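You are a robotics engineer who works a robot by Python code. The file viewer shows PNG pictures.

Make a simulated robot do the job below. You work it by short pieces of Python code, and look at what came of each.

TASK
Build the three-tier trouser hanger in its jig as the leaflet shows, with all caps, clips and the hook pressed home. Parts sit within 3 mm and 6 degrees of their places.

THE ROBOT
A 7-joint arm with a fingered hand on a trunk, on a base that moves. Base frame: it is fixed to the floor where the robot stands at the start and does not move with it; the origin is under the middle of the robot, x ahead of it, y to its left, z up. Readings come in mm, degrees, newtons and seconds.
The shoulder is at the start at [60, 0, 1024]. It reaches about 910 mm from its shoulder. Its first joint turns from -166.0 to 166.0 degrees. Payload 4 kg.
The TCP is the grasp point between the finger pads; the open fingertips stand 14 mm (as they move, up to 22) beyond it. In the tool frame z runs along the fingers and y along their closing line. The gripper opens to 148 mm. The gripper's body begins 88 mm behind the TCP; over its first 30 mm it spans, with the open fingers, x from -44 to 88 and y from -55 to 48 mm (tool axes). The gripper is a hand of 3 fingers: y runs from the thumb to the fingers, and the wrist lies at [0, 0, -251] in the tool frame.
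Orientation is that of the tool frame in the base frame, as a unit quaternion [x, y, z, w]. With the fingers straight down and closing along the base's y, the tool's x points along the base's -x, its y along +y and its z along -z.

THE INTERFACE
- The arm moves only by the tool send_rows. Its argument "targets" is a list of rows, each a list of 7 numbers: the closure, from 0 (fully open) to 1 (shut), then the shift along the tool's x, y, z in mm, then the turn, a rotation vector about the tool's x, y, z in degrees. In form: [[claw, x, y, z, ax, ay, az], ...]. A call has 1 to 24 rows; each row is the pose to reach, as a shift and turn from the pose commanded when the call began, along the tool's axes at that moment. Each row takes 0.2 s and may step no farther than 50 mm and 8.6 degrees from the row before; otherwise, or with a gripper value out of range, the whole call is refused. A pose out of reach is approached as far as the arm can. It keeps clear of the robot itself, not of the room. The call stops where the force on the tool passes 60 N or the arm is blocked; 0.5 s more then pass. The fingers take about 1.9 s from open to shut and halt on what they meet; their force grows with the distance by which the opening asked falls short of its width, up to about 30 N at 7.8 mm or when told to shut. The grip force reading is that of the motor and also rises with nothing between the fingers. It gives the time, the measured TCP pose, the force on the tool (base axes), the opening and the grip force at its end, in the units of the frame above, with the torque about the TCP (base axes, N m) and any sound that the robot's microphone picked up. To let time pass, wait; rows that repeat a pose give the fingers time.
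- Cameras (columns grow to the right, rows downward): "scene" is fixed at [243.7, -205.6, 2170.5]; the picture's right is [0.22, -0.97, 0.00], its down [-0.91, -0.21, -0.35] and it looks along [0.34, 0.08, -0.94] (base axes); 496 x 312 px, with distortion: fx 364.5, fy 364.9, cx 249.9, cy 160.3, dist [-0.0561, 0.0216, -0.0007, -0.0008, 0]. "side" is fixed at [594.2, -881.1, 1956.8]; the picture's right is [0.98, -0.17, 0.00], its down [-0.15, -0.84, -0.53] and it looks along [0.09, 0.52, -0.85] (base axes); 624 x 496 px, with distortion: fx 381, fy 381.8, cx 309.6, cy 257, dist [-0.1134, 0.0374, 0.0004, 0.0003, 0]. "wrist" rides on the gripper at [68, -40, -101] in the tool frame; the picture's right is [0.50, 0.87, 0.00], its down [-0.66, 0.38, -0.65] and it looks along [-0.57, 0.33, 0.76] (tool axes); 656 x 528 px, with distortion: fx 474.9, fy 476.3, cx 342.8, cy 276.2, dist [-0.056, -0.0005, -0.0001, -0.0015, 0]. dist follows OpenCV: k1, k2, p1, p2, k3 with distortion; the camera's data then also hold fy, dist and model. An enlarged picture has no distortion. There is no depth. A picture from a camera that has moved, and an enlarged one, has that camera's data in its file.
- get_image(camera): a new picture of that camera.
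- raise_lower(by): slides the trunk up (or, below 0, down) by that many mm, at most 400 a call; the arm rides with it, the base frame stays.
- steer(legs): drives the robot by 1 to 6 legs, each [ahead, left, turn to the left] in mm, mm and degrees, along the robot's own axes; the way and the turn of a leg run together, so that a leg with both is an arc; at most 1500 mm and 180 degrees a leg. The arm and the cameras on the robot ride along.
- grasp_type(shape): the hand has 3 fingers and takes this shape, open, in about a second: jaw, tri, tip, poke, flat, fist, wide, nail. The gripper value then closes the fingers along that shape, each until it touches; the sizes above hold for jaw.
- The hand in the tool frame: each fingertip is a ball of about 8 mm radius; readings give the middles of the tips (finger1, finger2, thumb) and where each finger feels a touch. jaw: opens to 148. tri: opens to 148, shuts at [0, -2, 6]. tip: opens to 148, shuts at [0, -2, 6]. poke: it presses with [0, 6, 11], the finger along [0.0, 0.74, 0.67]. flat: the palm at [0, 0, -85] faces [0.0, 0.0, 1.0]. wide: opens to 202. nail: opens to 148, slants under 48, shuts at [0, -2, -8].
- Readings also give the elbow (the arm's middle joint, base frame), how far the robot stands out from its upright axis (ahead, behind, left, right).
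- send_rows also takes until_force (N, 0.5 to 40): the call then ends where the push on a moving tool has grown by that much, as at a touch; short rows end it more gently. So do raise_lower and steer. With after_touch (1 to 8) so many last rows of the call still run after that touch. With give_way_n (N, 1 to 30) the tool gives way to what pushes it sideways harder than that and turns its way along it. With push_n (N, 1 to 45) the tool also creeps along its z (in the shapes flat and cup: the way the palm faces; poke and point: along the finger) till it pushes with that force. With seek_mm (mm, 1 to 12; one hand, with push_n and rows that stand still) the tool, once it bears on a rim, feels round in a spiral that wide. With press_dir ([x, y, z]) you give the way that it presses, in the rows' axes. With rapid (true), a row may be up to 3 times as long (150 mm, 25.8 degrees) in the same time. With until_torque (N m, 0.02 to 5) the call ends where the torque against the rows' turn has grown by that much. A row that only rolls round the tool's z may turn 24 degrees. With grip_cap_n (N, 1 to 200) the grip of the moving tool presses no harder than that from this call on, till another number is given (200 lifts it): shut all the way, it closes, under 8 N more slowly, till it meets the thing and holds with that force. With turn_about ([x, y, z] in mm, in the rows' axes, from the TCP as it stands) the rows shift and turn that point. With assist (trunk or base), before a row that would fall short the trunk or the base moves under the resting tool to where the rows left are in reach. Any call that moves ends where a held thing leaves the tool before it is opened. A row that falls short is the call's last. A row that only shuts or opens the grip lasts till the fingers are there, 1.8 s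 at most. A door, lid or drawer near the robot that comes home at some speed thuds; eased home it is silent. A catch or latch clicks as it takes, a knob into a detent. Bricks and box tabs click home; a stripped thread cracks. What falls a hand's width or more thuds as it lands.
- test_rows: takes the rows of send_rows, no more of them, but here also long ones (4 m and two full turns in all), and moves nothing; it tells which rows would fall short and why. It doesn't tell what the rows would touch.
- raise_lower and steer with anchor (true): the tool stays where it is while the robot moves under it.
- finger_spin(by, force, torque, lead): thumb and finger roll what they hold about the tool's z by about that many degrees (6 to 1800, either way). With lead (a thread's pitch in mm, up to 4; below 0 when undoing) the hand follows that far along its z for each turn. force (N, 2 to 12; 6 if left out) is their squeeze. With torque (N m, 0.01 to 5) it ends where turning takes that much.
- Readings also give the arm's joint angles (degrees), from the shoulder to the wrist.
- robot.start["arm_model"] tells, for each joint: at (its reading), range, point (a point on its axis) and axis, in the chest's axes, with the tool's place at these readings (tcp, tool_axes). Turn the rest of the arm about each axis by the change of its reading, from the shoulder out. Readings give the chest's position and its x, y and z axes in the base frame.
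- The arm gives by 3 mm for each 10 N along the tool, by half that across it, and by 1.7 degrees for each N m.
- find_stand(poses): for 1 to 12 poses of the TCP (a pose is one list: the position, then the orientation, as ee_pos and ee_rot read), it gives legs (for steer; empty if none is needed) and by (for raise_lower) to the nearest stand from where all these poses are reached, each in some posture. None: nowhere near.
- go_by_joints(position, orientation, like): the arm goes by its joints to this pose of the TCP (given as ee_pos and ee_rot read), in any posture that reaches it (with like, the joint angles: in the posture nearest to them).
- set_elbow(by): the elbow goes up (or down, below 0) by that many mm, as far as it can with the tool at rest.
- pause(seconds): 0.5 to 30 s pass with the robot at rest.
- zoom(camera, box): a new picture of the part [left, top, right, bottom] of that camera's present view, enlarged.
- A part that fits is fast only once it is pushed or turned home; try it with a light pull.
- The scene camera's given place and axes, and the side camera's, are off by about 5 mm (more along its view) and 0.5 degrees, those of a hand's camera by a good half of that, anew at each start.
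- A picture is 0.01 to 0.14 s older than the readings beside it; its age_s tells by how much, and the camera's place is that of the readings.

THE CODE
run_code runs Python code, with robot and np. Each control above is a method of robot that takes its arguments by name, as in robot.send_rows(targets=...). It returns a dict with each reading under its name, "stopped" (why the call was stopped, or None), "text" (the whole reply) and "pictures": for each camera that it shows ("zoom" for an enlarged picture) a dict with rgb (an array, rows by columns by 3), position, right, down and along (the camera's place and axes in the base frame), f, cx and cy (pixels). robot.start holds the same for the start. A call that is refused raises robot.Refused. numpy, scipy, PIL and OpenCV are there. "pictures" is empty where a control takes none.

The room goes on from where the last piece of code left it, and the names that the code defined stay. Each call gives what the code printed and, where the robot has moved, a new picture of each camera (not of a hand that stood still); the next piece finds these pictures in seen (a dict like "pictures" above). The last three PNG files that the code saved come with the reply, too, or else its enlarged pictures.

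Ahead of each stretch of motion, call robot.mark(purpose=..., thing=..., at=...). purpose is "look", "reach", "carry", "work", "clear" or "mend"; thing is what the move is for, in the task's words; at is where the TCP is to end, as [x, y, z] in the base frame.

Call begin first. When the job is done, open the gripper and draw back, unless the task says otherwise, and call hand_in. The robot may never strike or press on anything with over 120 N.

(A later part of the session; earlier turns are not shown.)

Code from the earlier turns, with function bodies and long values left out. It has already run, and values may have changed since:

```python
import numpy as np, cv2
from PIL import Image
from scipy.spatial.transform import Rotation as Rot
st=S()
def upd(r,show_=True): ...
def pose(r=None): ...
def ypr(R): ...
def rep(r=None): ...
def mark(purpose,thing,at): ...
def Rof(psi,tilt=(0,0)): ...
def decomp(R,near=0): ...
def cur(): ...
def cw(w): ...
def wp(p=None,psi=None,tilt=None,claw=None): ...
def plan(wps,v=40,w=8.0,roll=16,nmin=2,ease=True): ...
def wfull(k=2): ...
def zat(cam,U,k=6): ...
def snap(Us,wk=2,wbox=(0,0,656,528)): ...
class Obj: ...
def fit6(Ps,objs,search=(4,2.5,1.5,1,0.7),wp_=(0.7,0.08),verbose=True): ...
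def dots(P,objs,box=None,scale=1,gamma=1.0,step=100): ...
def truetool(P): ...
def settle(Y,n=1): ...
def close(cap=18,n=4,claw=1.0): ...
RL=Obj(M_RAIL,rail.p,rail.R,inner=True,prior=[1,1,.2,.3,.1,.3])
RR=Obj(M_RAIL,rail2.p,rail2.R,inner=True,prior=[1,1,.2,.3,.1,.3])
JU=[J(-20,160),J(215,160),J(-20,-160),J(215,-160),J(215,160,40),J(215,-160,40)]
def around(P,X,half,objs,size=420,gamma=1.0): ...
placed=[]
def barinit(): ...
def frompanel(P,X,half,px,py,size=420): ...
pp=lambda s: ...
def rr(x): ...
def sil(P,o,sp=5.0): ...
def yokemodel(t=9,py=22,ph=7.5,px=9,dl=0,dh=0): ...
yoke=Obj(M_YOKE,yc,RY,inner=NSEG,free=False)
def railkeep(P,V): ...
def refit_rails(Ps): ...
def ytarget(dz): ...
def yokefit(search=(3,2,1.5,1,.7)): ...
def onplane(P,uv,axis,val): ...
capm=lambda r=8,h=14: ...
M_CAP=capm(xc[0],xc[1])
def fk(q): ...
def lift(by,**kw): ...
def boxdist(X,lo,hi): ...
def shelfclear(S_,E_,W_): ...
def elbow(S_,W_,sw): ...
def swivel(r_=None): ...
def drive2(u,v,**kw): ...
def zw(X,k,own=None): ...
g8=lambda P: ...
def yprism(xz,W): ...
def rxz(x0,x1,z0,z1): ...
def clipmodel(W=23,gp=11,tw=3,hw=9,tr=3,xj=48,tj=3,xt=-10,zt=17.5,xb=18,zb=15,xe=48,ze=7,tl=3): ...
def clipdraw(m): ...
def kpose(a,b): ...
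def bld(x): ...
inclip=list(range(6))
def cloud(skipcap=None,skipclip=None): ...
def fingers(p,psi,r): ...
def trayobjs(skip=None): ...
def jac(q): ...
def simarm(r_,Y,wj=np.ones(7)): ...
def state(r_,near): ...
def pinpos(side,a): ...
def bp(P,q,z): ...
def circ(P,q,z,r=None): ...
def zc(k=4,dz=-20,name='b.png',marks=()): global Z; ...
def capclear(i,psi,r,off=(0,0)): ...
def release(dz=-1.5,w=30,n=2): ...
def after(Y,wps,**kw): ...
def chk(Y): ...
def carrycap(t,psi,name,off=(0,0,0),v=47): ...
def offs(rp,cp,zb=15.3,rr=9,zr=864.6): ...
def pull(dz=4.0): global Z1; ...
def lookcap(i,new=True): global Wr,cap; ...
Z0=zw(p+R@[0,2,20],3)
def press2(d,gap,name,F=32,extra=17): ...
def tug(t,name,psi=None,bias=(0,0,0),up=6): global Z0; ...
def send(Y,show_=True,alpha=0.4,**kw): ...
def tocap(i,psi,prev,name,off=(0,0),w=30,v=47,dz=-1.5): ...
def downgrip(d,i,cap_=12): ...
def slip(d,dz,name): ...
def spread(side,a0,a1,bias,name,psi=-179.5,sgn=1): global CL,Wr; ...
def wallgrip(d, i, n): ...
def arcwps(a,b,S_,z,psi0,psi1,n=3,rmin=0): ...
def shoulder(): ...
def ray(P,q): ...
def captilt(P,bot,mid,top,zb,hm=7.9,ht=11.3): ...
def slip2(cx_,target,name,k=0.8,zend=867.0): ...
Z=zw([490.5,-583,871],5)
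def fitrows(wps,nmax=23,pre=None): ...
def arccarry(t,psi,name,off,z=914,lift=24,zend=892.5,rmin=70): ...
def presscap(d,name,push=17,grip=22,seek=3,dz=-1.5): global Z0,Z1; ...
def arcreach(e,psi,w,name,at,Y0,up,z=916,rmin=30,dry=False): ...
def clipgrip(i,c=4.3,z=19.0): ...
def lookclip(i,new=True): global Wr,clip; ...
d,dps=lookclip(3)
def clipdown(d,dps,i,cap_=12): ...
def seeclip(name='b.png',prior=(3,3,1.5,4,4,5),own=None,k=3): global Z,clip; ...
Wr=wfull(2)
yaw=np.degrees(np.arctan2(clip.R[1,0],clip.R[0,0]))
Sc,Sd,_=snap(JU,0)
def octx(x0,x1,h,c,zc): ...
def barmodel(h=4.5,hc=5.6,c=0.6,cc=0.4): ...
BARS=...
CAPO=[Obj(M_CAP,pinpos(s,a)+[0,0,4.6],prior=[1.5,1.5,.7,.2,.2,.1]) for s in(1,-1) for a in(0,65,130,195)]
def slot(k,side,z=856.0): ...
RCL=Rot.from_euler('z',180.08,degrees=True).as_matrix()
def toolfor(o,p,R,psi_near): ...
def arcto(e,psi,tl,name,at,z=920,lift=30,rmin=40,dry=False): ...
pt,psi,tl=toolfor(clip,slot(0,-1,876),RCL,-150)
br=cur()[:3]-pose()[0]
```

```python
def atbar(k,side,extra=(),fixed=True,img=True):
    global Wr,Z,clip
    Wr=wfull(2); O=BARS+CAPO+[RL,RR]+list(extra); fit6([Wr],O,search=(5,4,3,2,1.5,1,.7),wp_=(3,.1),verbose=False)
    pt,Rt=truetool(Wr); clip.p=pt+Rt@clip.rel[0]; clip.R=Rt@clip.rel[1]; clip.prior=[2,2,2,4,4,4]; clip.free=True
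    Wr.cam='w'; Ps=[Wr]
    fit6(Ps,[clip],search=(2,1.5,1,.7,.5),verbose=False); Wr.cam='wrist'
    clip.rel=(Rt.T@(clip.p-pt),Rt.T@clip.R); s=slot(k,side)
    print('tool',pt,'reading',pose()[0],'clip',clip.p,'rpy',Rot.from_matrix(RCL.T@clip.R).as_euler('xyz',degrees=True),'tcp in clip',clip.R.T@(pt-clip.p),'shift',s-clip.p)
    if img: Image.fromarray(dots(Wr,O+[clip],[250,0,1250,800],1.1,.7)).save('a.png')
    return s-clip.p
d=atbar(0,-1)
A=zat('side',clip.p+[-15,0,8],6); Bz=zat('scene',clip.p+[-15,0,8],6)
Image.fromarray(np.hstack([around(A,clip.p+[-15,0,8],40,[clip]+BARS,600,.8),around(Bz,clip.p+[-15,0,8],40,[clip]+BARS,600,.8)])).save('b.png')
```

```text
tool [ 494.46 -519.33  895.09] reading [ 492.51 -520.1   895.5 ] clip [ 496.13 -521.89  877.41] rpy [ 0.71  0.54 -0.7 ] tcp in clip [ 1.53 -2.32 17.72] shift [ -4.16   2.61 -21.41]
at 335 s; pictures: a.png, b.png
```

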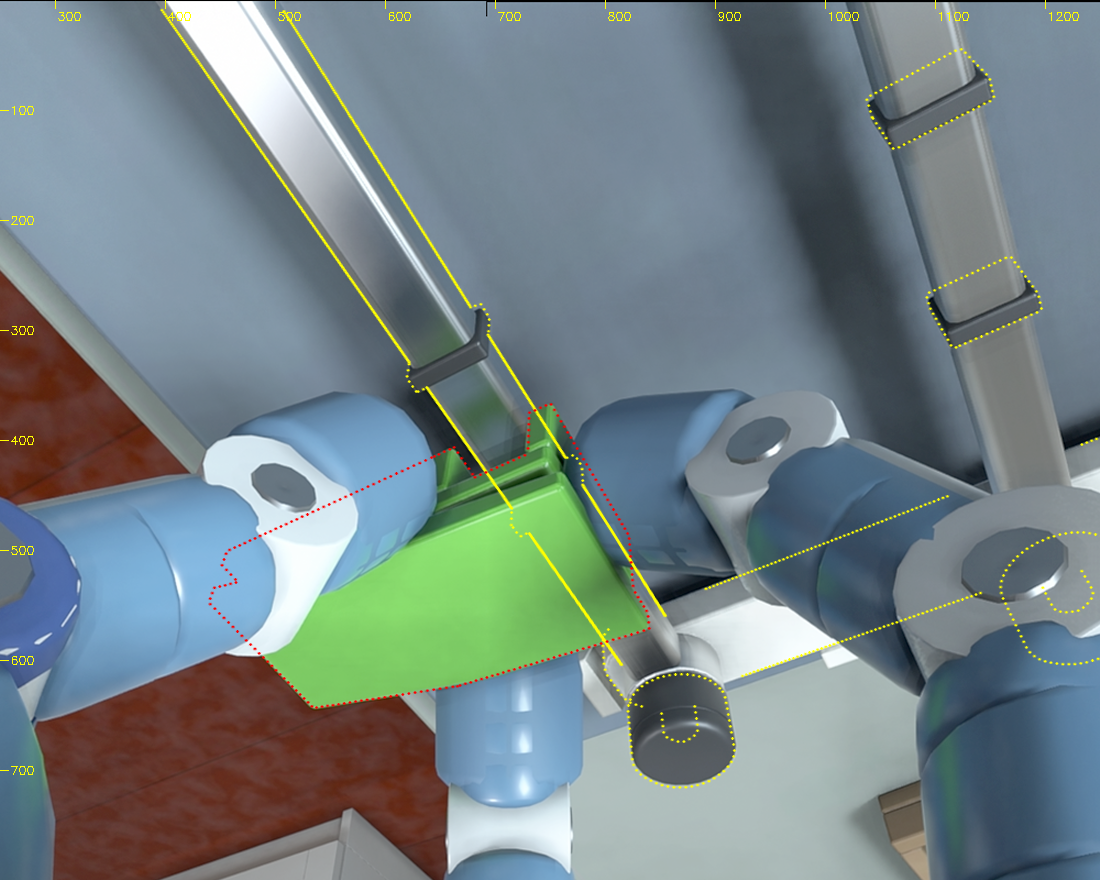

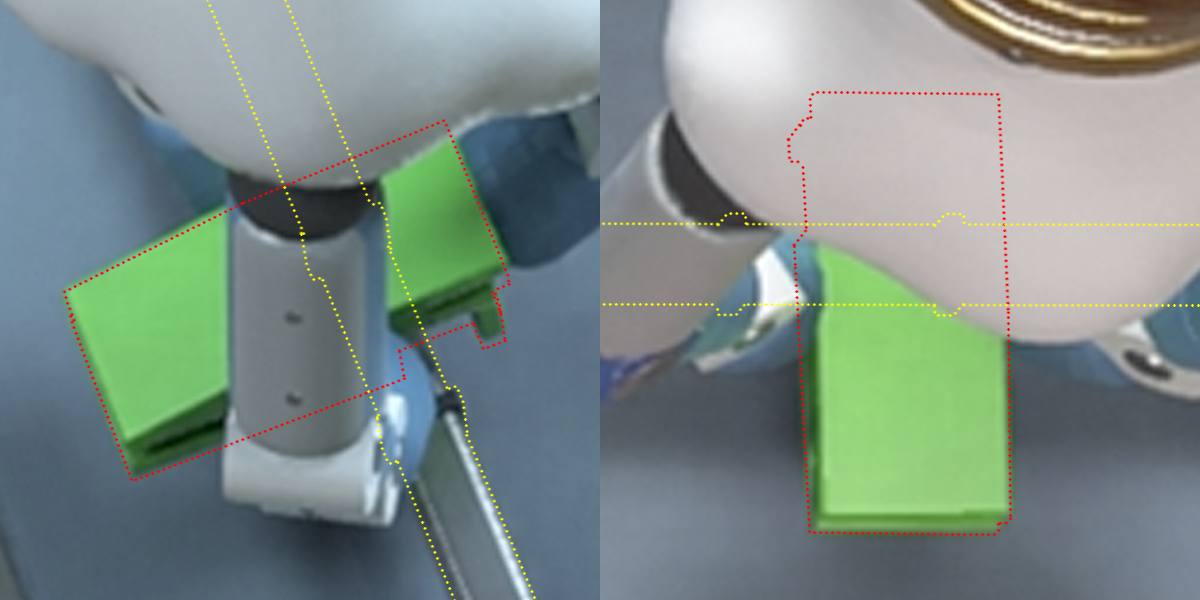

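```python
def clipmove(k,side,z,gain=1.0,n=2):
    x=cur(); pt,Rt=truetool(Wr); Rb=Rof(x[3],x[4:6])
    dR=Rot.from_rotvec(0.8*Rot.from_matrix(RCL@clip.R.T).as_rotvec()).as_matrix()
    pn=slot(k,side,z)+dR@(pt-clip.p); d=pn-pt; d[:2]*=gain; psi,tl=decomp(dR@Rb,x[3])
    return np.r_[x[:3]+d,psi,tl,x[6]]
y=clipmove(0,-1,868.5,0.9); x=cur(); r=send(np.array([x+(y-x)*[1,1,.5,1,1,1,1],y,y]),alpha=0)
d=atbar(0,-1)
```

```text
t 336.4 pos [ 488.32 -517.31  885.  ] yaw/lean [-148.49   -3.02   -2.12] F [-0.14 -0.17  0.6 ] Tq [-0.01  0.01  0.  ] w 24.0 g 11.6 stop None
   tips [[14.9, 7.6, 5.1], [-17.1, 10.1, 4.6], [0.1, -19.1, 6.0]] elbow [ 659.4 -230.3 1198.5] q [31.5, 76.2, -78.2, 97.4, 76.3, 73.3, -67.6] chest [ 340.77  -26.67 1127.9 ]
    {'touch': [[10.5, 6.1, 3.4], [-14.5, 6.2, 5.3], [-3.3, -14.5, 5.3]], "joints allow a turn about the tool's z of": [240.0, -190.0]}
   reading-aim [ 2.21 -0.41 -1.05] [-0.11  0.06 -0.04]
tool [ 489.96 -515.93  885.48] reading [ 488.32 -517.31  885.  ] clip [ 491.49 -518.57  867.5 ] rpy [ 0.65 -0.32 -0.54] tcp in clip [ 1.65 -2.42 17.99] shift [  0.48  -0.71 -11.5 ]
at 336 s; pictures: scene, wrist, side, a.png
```

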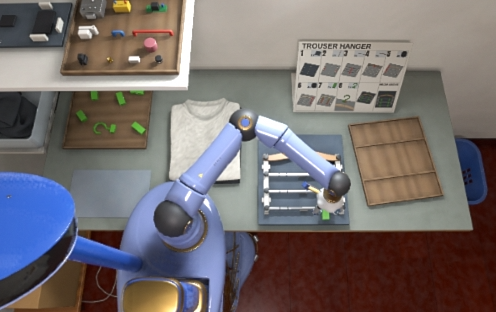

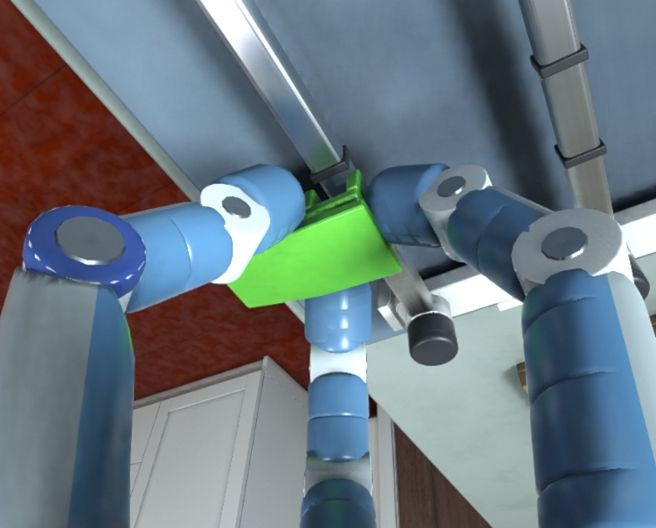

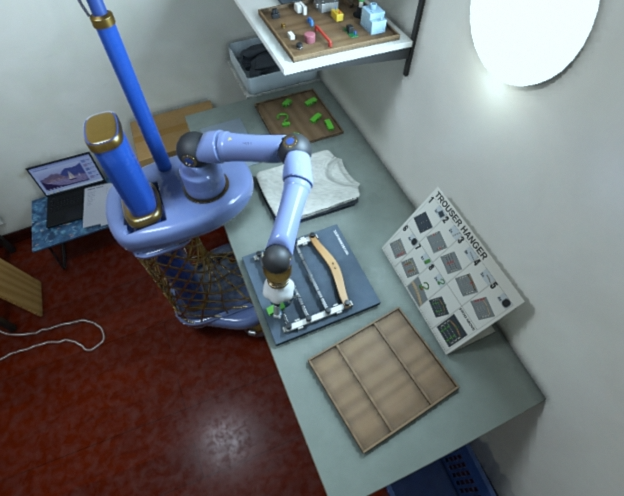

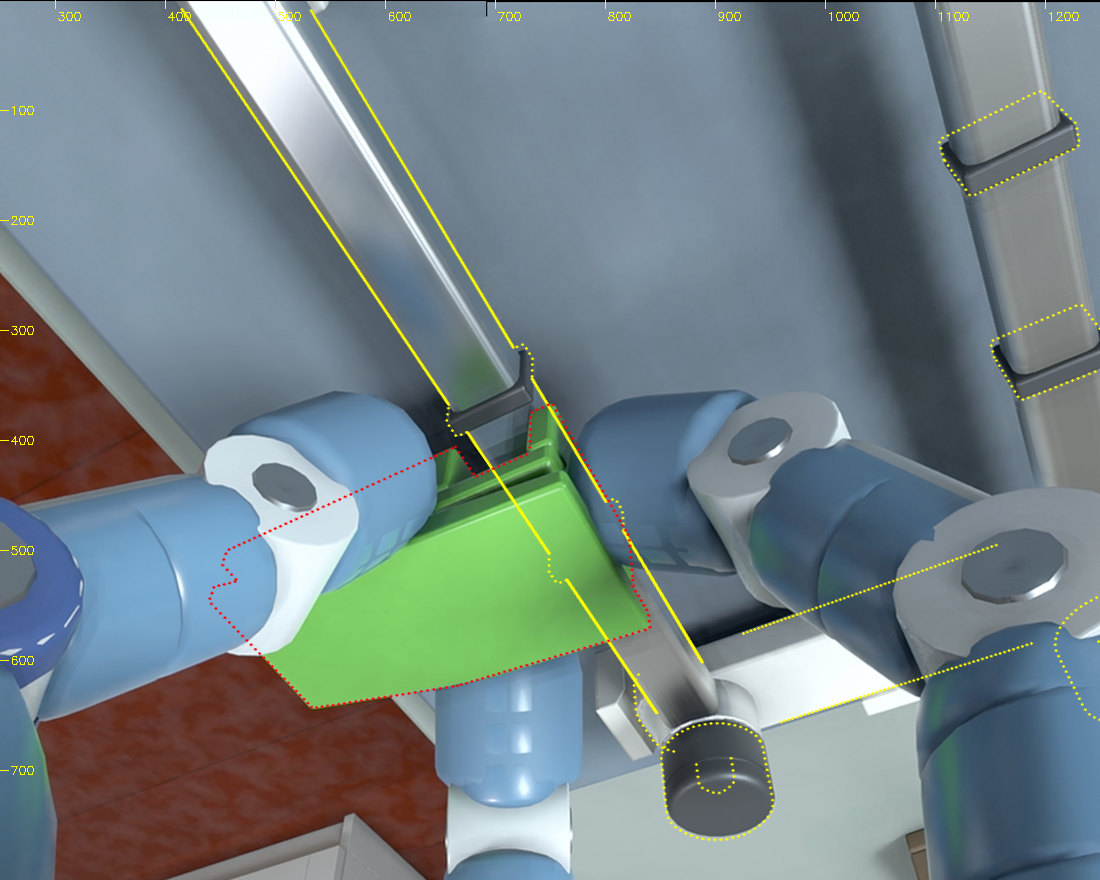

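```python
def clipon(k,side,name,zend=855.0,F=4):
    y=clipmove(k,side,clip.p[2]-0.5); rows=[y.copy()]; z=clip.p[2]-0.5
    while z>zend+0.1: s=min(2.2,z-zend); z-=s; y[2]-=s; rows.append(y.copy())
    mark('carry',name,y[:3]); return send(np.array(rows),alpha=0,until_force=F)
r=clipon(0,-1,'first clip'); d=atbar(0,-1)
```

```text
t 337.9 pos [ 486.67 -516.43  882.7 ] yaw/lean [-148.03   -2.5    -1.7 ] F [ 0.11 -0.43  1.4 ] Tq [ 0.04 -0.02  0.02] w 24.4 g 12.4 stop stopped in row 5: the force on the tool changed by as much as was asked; the commanded pose now lies on the row's line, as far along as the tool got
   tips [[14.1, 8.8, 4.7], [-17.1, 10.1, 4.6], [-0.2, -18.0, 5.1]] elbow [ 659.65 -233.74 1205.3 ] q [32.4, 76.0, -77.3, 97.0, 76.2, 73.3, -68.2] chest [ 340.7   -26.55 1127.8 ]
    {'touch': [[10.0, 5.4, 5.7], [-14.4, 6.6, 5.3], [-3.1, -14.3, 5.4]], "joints allow a turn about the tool's z of": [240.0, -190.0], 'stopped in row 5': "the force on the tool changed by as much as was asked; the commanded pose now lies on the row's line, as far along as the tool got"}
tool [ 488.68 -515.96  881.53] reading [ 486.67 -516.43  882.7 ] clip [ 490.62 -518.63  864.2 ] rpy [-1.2   1.59 -0.61] tcp in clip [ 1.48 -3.02 17.32] shift [ 1.35 -0.64 -8.2 ]
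at 338 s; pictures: scene, wrist, side, a.png
```

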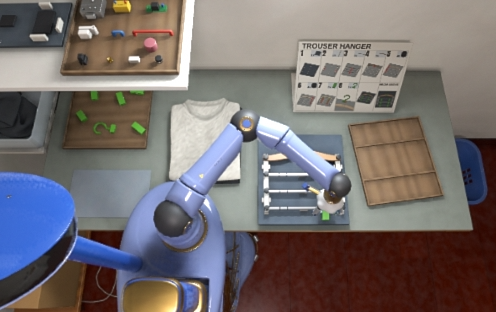

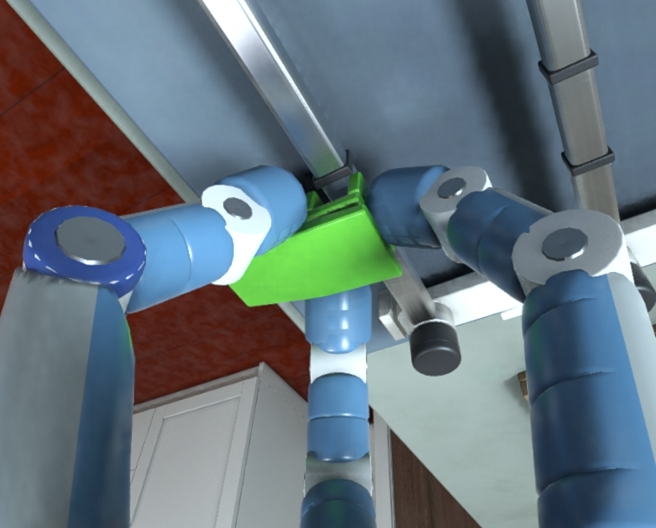

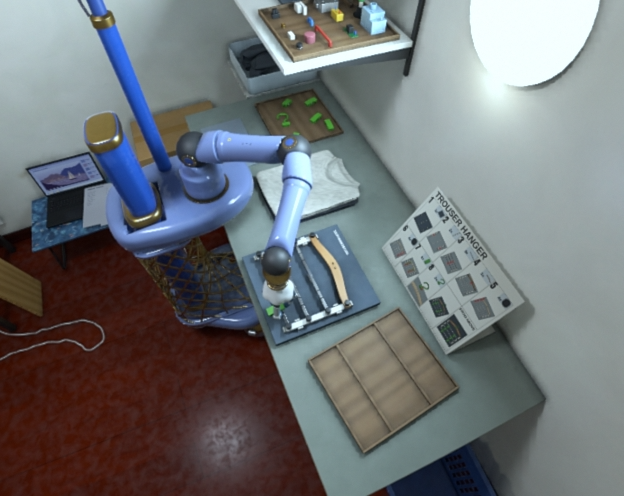

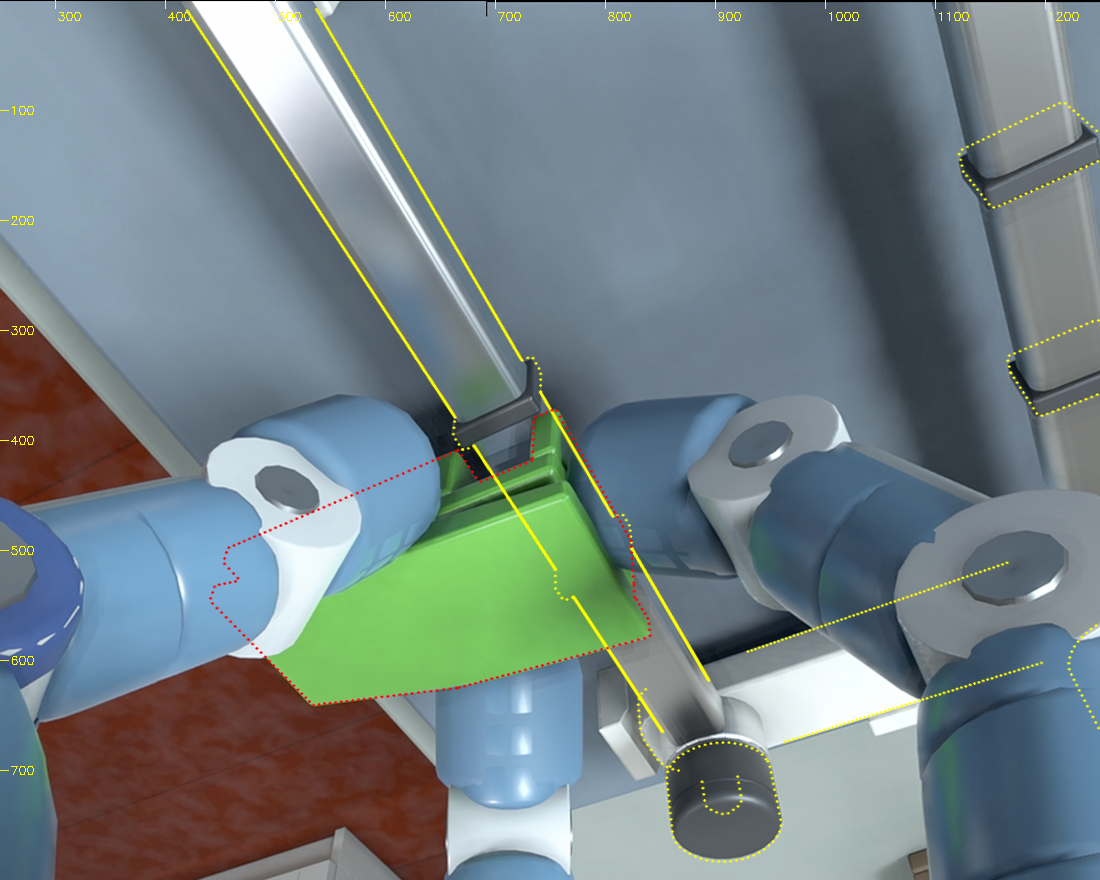

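```python
x=cur(); rows=[np.r_[x[:3]+[1.6,-0.6,dz],x[3:]] for dz in (0.6,-1,-3,-5,-7,-8.5)]
mark('carry','first clip',rows[-1][:3]); r=send(np.array(rows),alpha=0,until_force=4); d=atbar(0,-1)
```

```text
t 339.9 pos [ 488.03 -517.25  872.7 ] yaw/lean [-148.03   -2.52   -1.59] F [-0.39 -0.83  1.7 ] Tq [ 0.05 -0.02 -0.02] w 24.4 g 11.9 stop stopped in row 6: the force on the tool changed by as much as was asked; the commanded pose now lies on the row's line, as far along as the tool got
   tips [[14.1, 8.8, 4.7], [-17.1, 10.1, 4.6], [-0.2, -18.0, 5.1]] elbow [ 659.45 -237.38 1197.6 ] q [32.4, 76.5, -76.4, 96.8, 76.7, 72.4, -68.0] chest [ 340.77  -26.67 1127.9 ]
    {'touch': [[10.2, 6.4, 5.1], [-14.7, 6.0, 5.1], [-2.3, -14.3, 4.0]], "joints allow a turn about the tool's z of": [240.0, -190.0], 'heard': 'snap', 'stopped in row 6': "the force on the tool changed by as much as was asked; the commanded pose now lies on the row's line, as far along as the tool got"}
tool [ 490.74 -515.26  874.13] reading [ 488.03 -517.25  872.7 ] clip [ 492.34 -517.93  856.4 ] rpy [-1.91 -0.39 -1.02] tcp in clip [ 1.77 -3.23 17.63] shift [-0.37 -1.34 -0.4 ]
at 340 s; pictures: scene, wrist, side, a.png
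```

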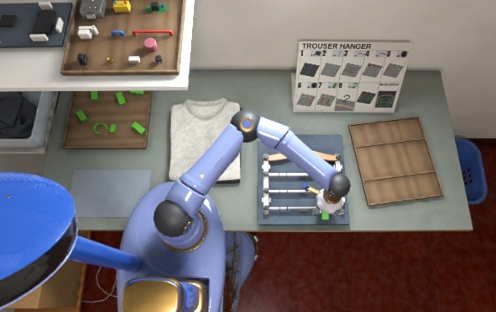

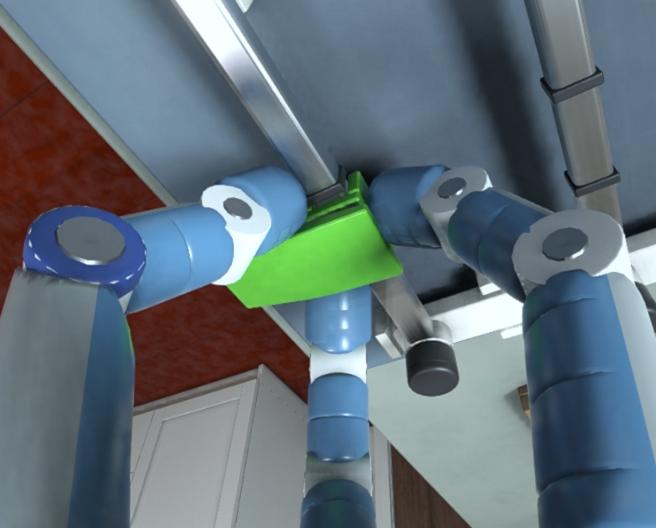

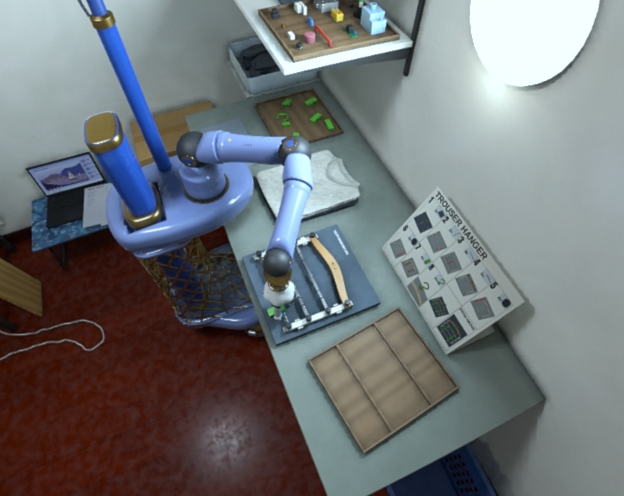

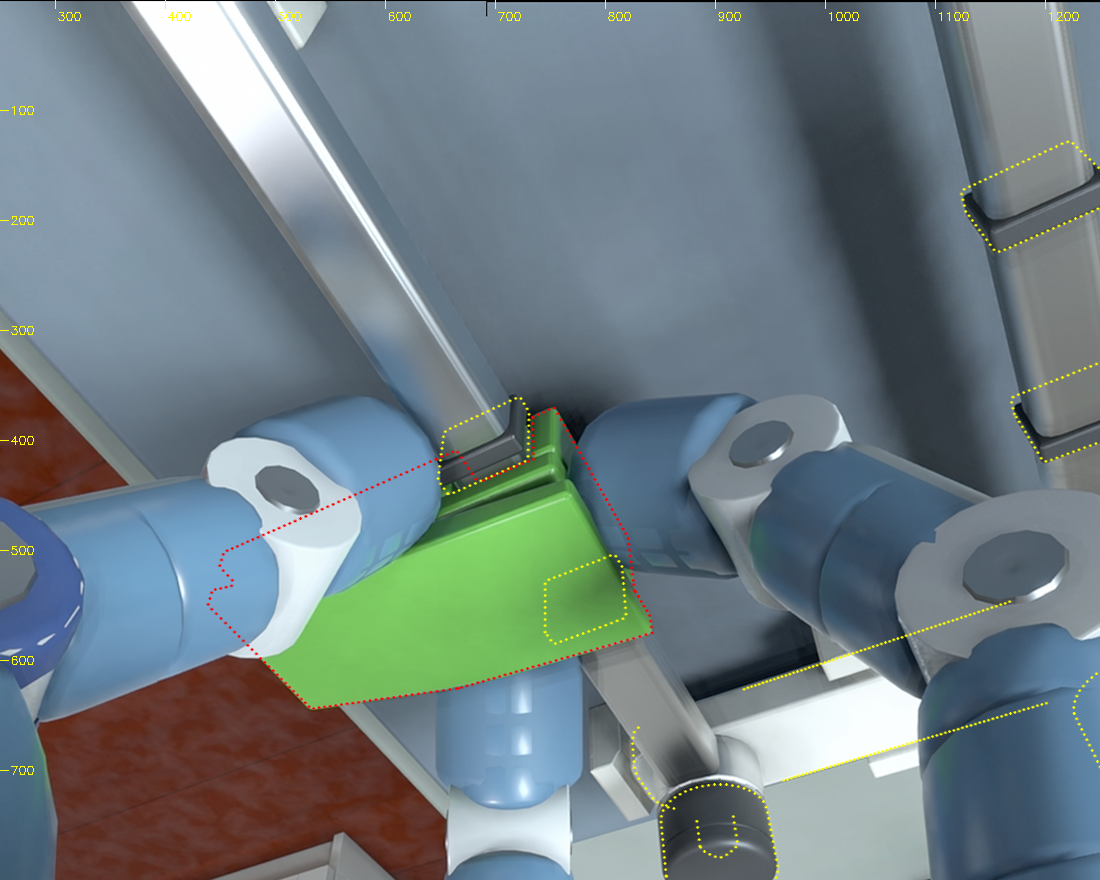

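```python
def pullclip(name,dz=4.0):
    global Z0
    p,R=pose(); mark('work',name,p+[0,0,dz]); Z0=zw(p+R@[0,2,20],3); pull(dz)
pullclip('first clip')
x=cur(); g,yaw=clipgrip(4); e=g+[-1.5,1.5,24]
Y0=np.array([np.r_[x[:2],x[2]+14,x[3:]]])
for rm in(0,-40): Y=arcreach(e,yaw-90+120,40,'second clip',g,Y0,906,rmin=rm,dry=True)
```

```text
t 340.5 pos [ 489.3  -516.61  876.4 ] yaw/lean [-147.99   -2.61   -1.72] F [-0.09 -1.31 -2.3 ] Tq [-0.01  0.01  0.  ] w 24.4 g 12.2 stop None
   tips [[14.1, 8.8, 4.7], [-17.1, 10.1, 4.6], [-0.2, -18.0, 5.1]] elbow [ 657.42 -239.08 1201.2 ] q [32.2, 76.1, -76.6, 97.1, 76.3, 72.5, -68.1] chest [ 340.73  -26.87 1127.8 ]
    {'touch': [[10.6, 5.3, 5.6], [-14.9, 6.1, 4.7], [-3.4, -14.4, 4.8]], "joints allow a turn about the tool's z of": [240.0, -190.0]}
   reading-aim [1.21 1.77 0.21] [-0.21 -0.06  0.04]
rows 24 end q [-74.63  74.49 -73.6   96.57  75.75  72.48 -11.53] j7 range -67.51770859582831 -11.53192938195984 min clear 41.45342398518643 min swivel 67.57633652986131
{'rapid': True}
rows 24 end q [-74.54  74.21 -73.31  96.57  75.47  72.19 -11.45] j7 range -67.51770859582831 -11.45421126603128 min clear 49.82203100392188 min swivel 67.18422861131546
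{'rapid': True}
at 341 s; pictures: scene, wrist, side, b.png
```

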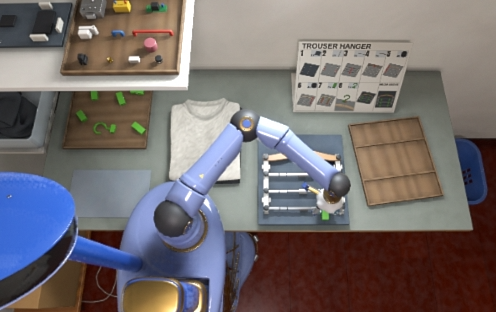

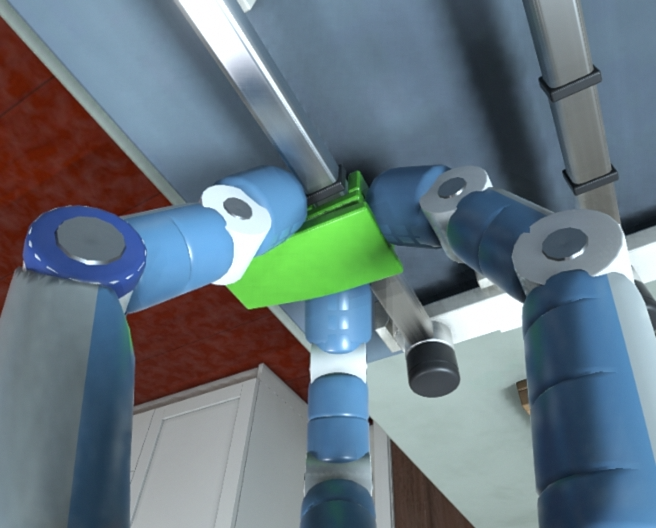

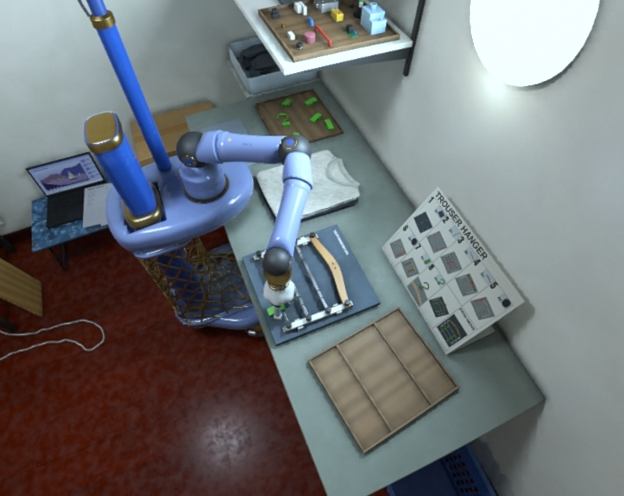

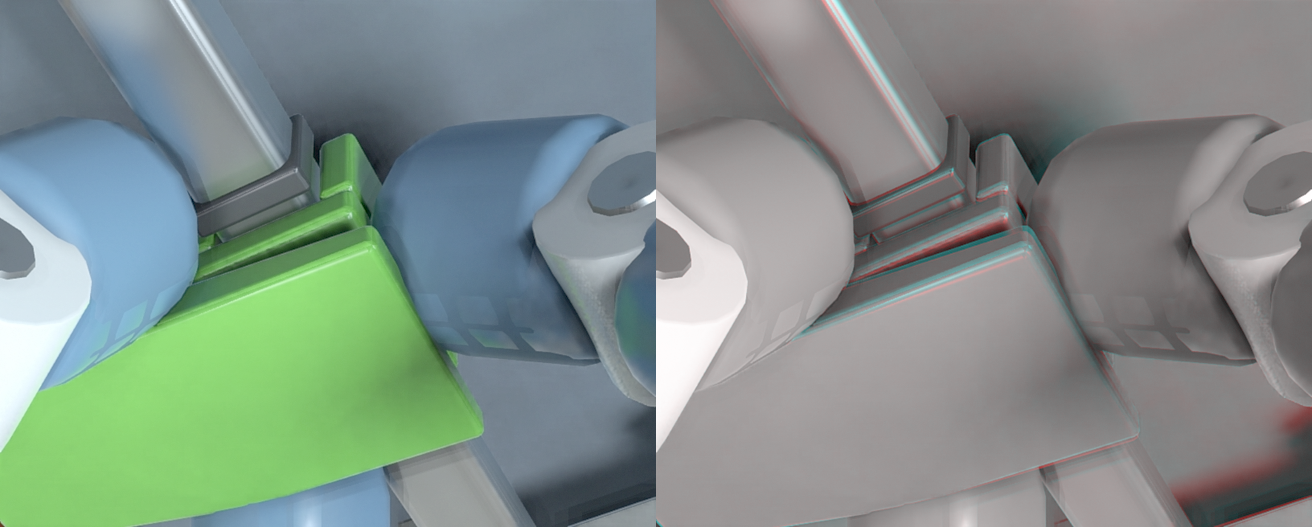

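```python
DONE=[Obj(clip.m,slot(0,-1,856.3),RCL.copy(),free=False,col=clip.col)]
def letgo(name,w=40,dz=-2.5):
    x=cur(); mark('clear',name,x[:3]+[0,0,30]); y=x.copy(); y[2]+=dz; y2=y.copy(); y2[6]=cw(w)
    r=send(np.array([y,y2,y2]),alpha=0,show_=False); print('heard',r.get('heard')); x=cur()
    return np.array([np.r_[x[:2],x[2]+14,x[3:]]])
Y0=letgo('first clip')
r=arcreach(e,yaw-90+120,40,'second clip',g,Y0,906,rmin=-40)
r=upd(robot.set_elbow(by=-60)); print(swivel()[:2])
d,dps=lookclip(4)
```

```text
heard None
rows 24 end q [-74.54  74.19 -73.28  96.6   75.47  72.17 -11.49] j7 range -67.56083862361517 -11.486278778408119 min clear 49.71896727327892 min swivel 67.16560068976639
{'rapid': True}
t 347.5 pos [831.13 216.06 869.8 ] yaw/lean [-96.38   0.13  -0.19] F [0.89 0.31 0.  ] Tq [0. 0. 0.] w 40.2 g 0.1 stop None
   tips [[24.3, 14.3, 6.3], [-24.2, 13.9, 6.5], [0.1, -27.6, 6.1]] elbow [ 523.16  277.27 1212.  ] q [-74.2, 74.3, -73.2, 96.2, 75.3, 72.1, -11.2] chest [ 341.32  -26.08 1130.3 ]
    {"joints allow a turn about the tool's z of": [180.0, -250.0]}
   reading-aim [ 1.22 -0.85  1.1 ] [-0.19 -0.13 -0.12]
t 348.4 pos [831.37 216.22 869.7 ] yaw/lean [-96.38   0.13  -0.19] F [ 0.81 -0.49 -0.7 ] Tq [-0.01 -0.01  0.03] w 40.2 g 0.0 stop None
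   tips [[24.3, 14.3, 6.3], [-24.2, 13.9, 6.5], [0.1, -27.6, 6.1]] elbow [ 515.47  289.56 1154.9 ] q [-76.3, 84.9, -83.5, 96.1, 85.4, 82.9, -13.1] chest [ 339.94  -27.2  1131.2 ]
(np.float64(81.8572411463008), np.float64(159.0361001518637))
tool [833.82 216.63 869.57] [-96.34   0.07  -0.18] clip [833.93 218.89 825.7 ] -126.2 shift [ -2.42  -1.21 -24.87] dpsi 0.19
at 348 s; pictures: scene, wrist, side, a.png
```

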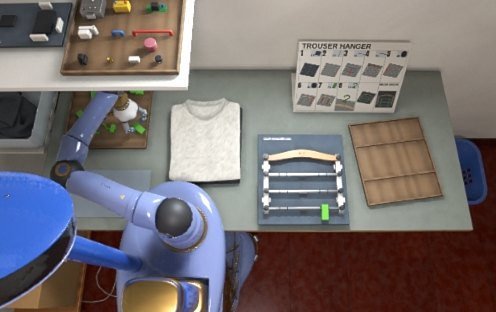

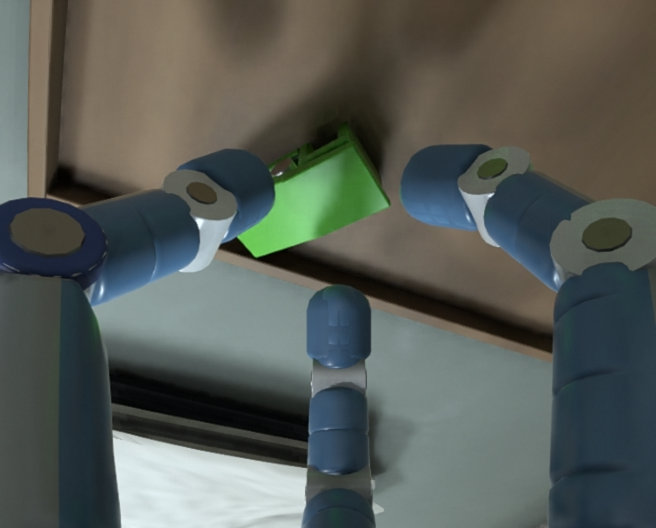

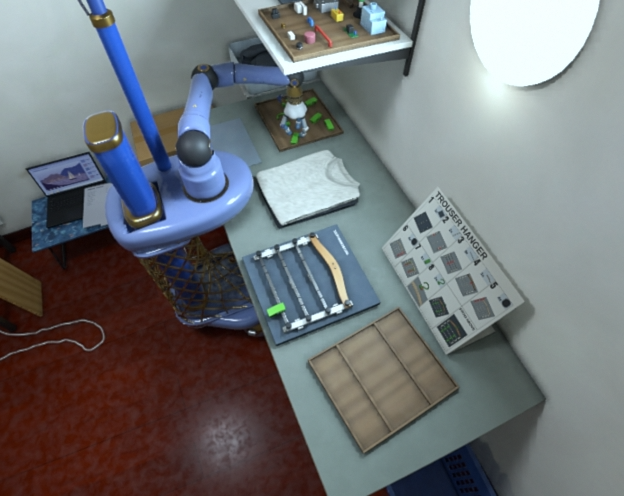

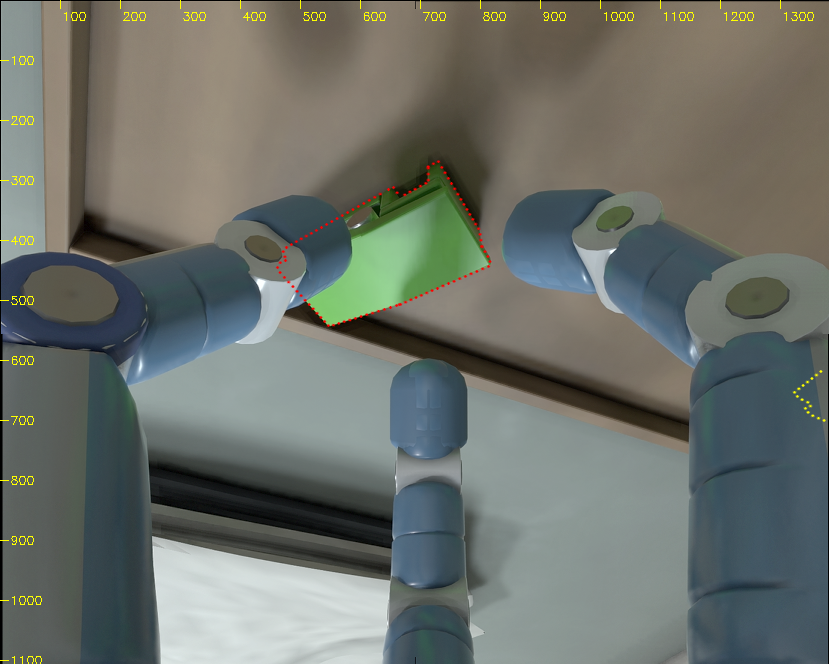

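```python
def pickclip(d,dps,i):
    own0=Wr.own.copy(); ok=clipdown(d,dps,i)
    if not ok or not 20<st.r['width']<30: return False
    # start from the usual pose in the hand
    pt,Rt=truetool(zw(pose()[0],3)); yaw=np.degrees(np.arctan2(clip.R[1,0],clip.R[0,0])); clip.R=Rot.from_euler('z',yaw,degrees=True).as_matrix()
    clip.p=pt-clip.R@[2.3,-1.8,18.0]; seeclip(prior=(3,3,1,4,4,5),name=None); seeclip(prior=(2,2,1,4,4,5)); return True
def carryclip(k,side,name,psi0=-150,off=(-1,-1,0),rmin=0,zh=875):
    pt,psi,tl=toolfor(clip,slot(k,side,zh),RCL,psi0); br=cur()[:3]-pose()[0]; print(pt,psi,tl,'br',br)
    return arcto(pt+np.array(off)+br*[.7,.7,.5],psi,tl,name,pt-[0,0,zh-856],rmin=rmin)
if pickclip(d+[1.0,1.2,0],dps,4):
    r=carryclip(1,-1,'second clip',off=(-2.5,-0.8,1)); d=atbar(1,-1,DONE)
```

```text
t 352.2 pos [827.68 217.56 844.  ] yaw/lean [-95.89   0.04  -0.25] F [0.52 0.5  0.6 ] Tq [-0.03  0.03 -0.05] w 24.8 g 8.5 stop None
   tips [[14.6, 7.6, 4.8], [-17.3, 10.3, 5.0], [-0.3, -20.2, 5.9]] elbow [ 518.45  290.94 1148.3 ] q [-76.5, 86.3, -80.8, 96.3, 87.1, 80.3, -13.6] chest [ 339.92  -27.3  1131.  ]
    {'mean force': [0.12, 0.38, 0.45], 'touch': [[10.0, 5.0, 4.2], [-14.7, 5.0, 5.2], [-3.0, -14.7, 5.5]]}
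clip [830.02 218.37 826.5 ] rpy [  -1.58    0.81 -126.04] tcp in clip [ 1.17 -1.38 17.52]
clip [829.96 218.46 826.61] rpy [  -1.69    0.85 -126.01] tcp in clip [ 1.2  -1.32 17.4 ]
[ 555.98 -517.77  892.4 ] -149.77238851073594 [-1.81  0.98] br [ 1.31 -1.    0.27]
rows 24 end q [ 26.57  82.76 -84.8   92.5   82.97  82.49 -58.93] j7 range -58.92795901400535 -13.51701095349365 min clear 75.33437121433056 min swivel 80.52082359717627
{'rapid': True}
t 357.2 pos [ 553.01 -517.74  894.9 ] yaw/lean [-149.61   -0.76   -1.86] F [-0.19  0.97 -1.1 ] Tq [ 0.04 -0.01 -0.01] w 25.3 g 12.2 stop None
   tips [[13.6, 6.5, 6.0], [-17.8, 8.9, 4.8], [0.2, -19.9, 4.5]] elbow [ 679.68 -209.45 1169.3 ] q [26.7, 82.1, -85.2, 92.6, 82.5, 82.9, -59.2] chest [ 339.97  -26.59 1125.8 ]
    {'touch': [[9.5, 4.6, 6.0], [-15.1, 4.7, 4.8], [-3.6, -15.6, 5.1]], "joints allow a turn about the tool's z of": [230.0, -110.0]}
   reading-aim [-1.39  1.52  1.36] [-0.05 -0.22  0.15]
tool [ 555.4  -517.82  895.84] reading [ 553.01 -517.74  894.9 ] clip [ 555.85 -519.41  878.35] rpy [ 0.56  0.08 -0.48] tcp in clip [ 0.43 -1.41 17.51] shift [  1.33   0.32 -22.35]
at 357 s; pictures: scene, wrist, side, b.png, a.png
```

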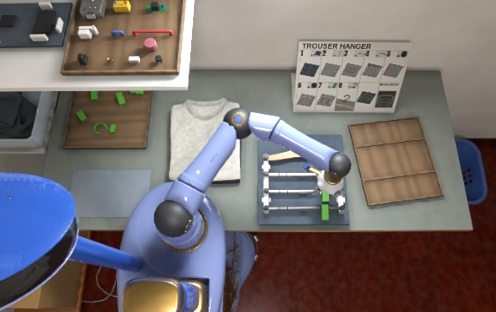

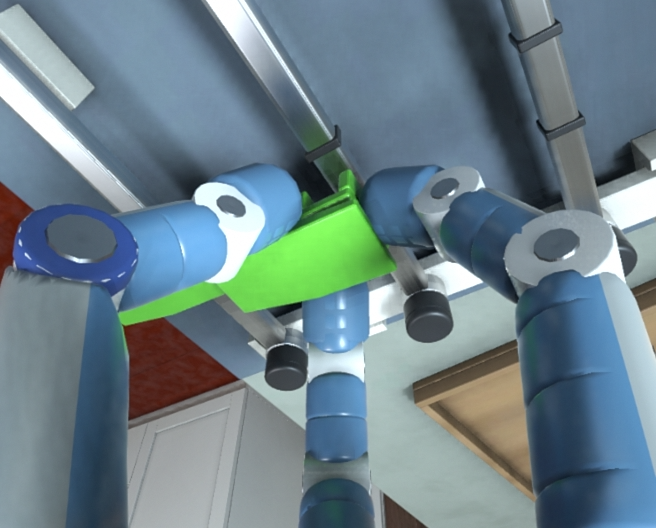

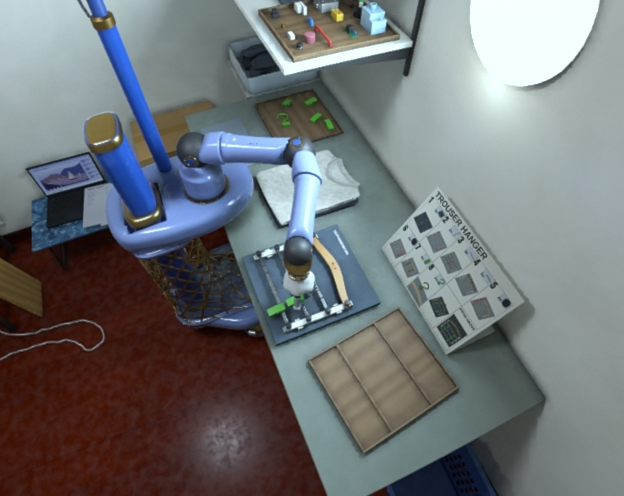

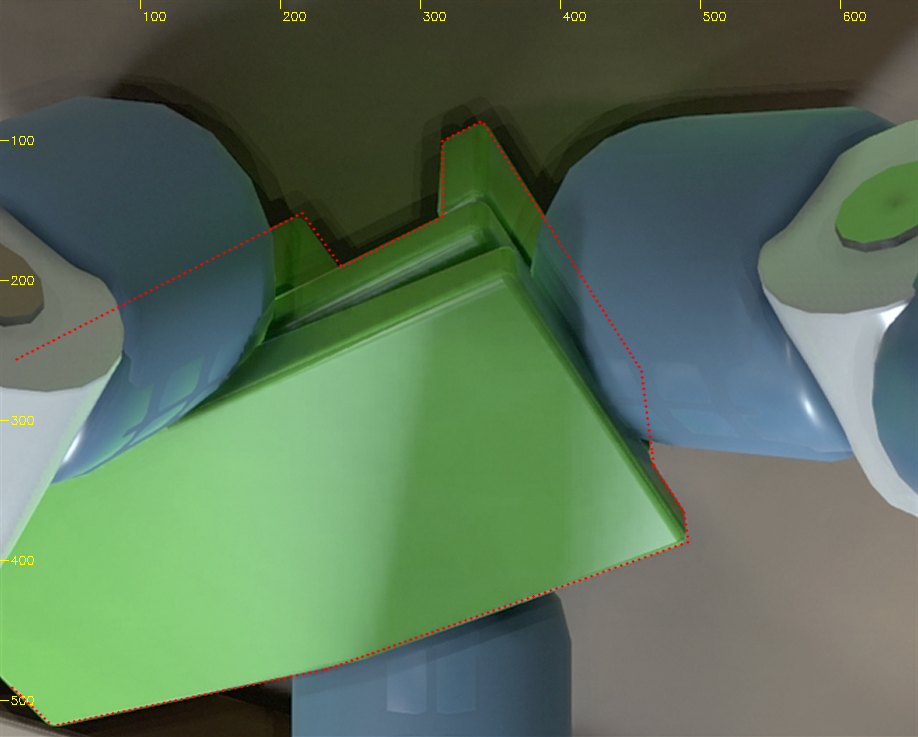

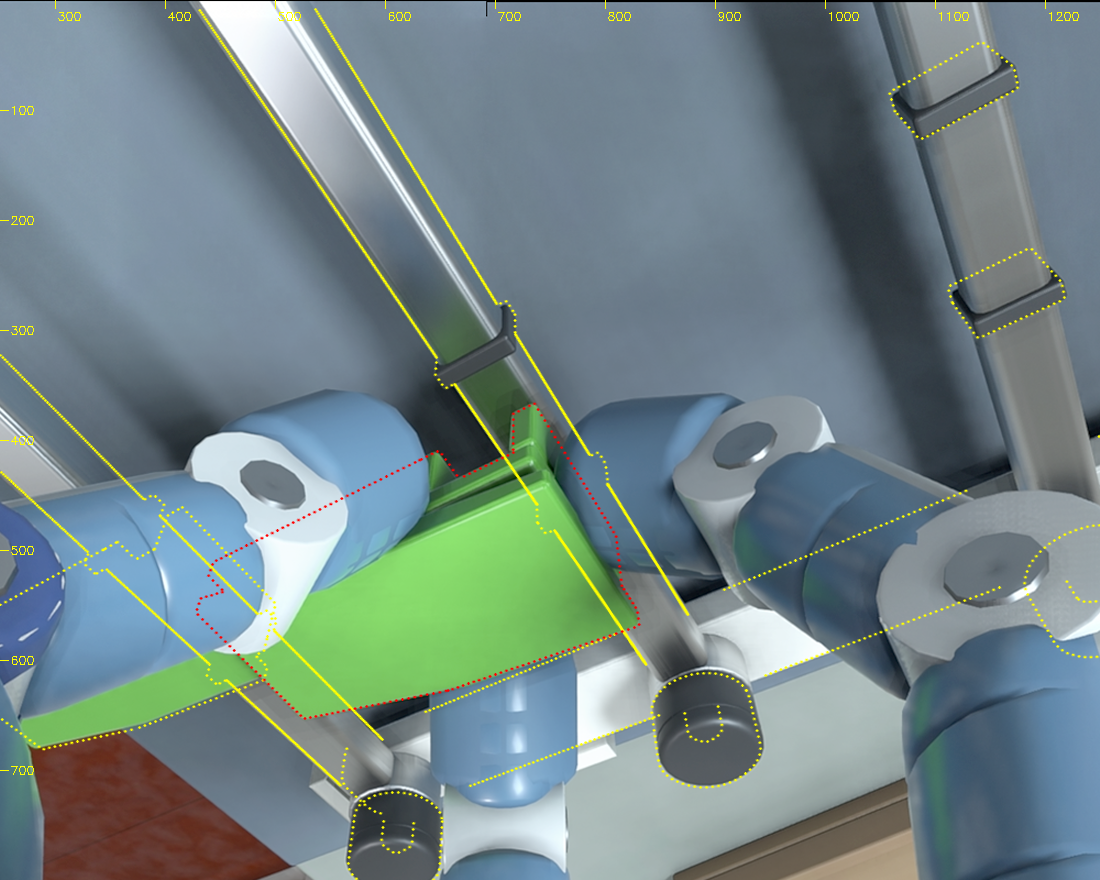

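```python
def clipnear(k,side,z=868.0,bias=(0,0)):
    y=clipmove(k,side,z,1.0); y[:2]+=bias; x=cur(); r=send(np.array([x+(y-x)*[1,1,.5,1,1,1,1],y,y]),alpha=0,show_=False)
    print('F',r['ft_force'],r.get('heard')); return atbar(k,side,DONE)
d=clipnear(1,-1,bias=(-0.3,0.5))
```

```text
F [0.1, 0.5, -0.8] None
tool [ 557.95 -516.93  884.38] reading [ 555.61 -517.1   883.7 ] clip [ 558.33 -518.16  866.75] rpy [-0.83 -1.51  0.78] tcp in clip [ 0.83 -1.49 17.6 ] shift [ -1.15  -0.93 -10.75]
at 358 s; pictures: scene, wrist, side, a.png
```

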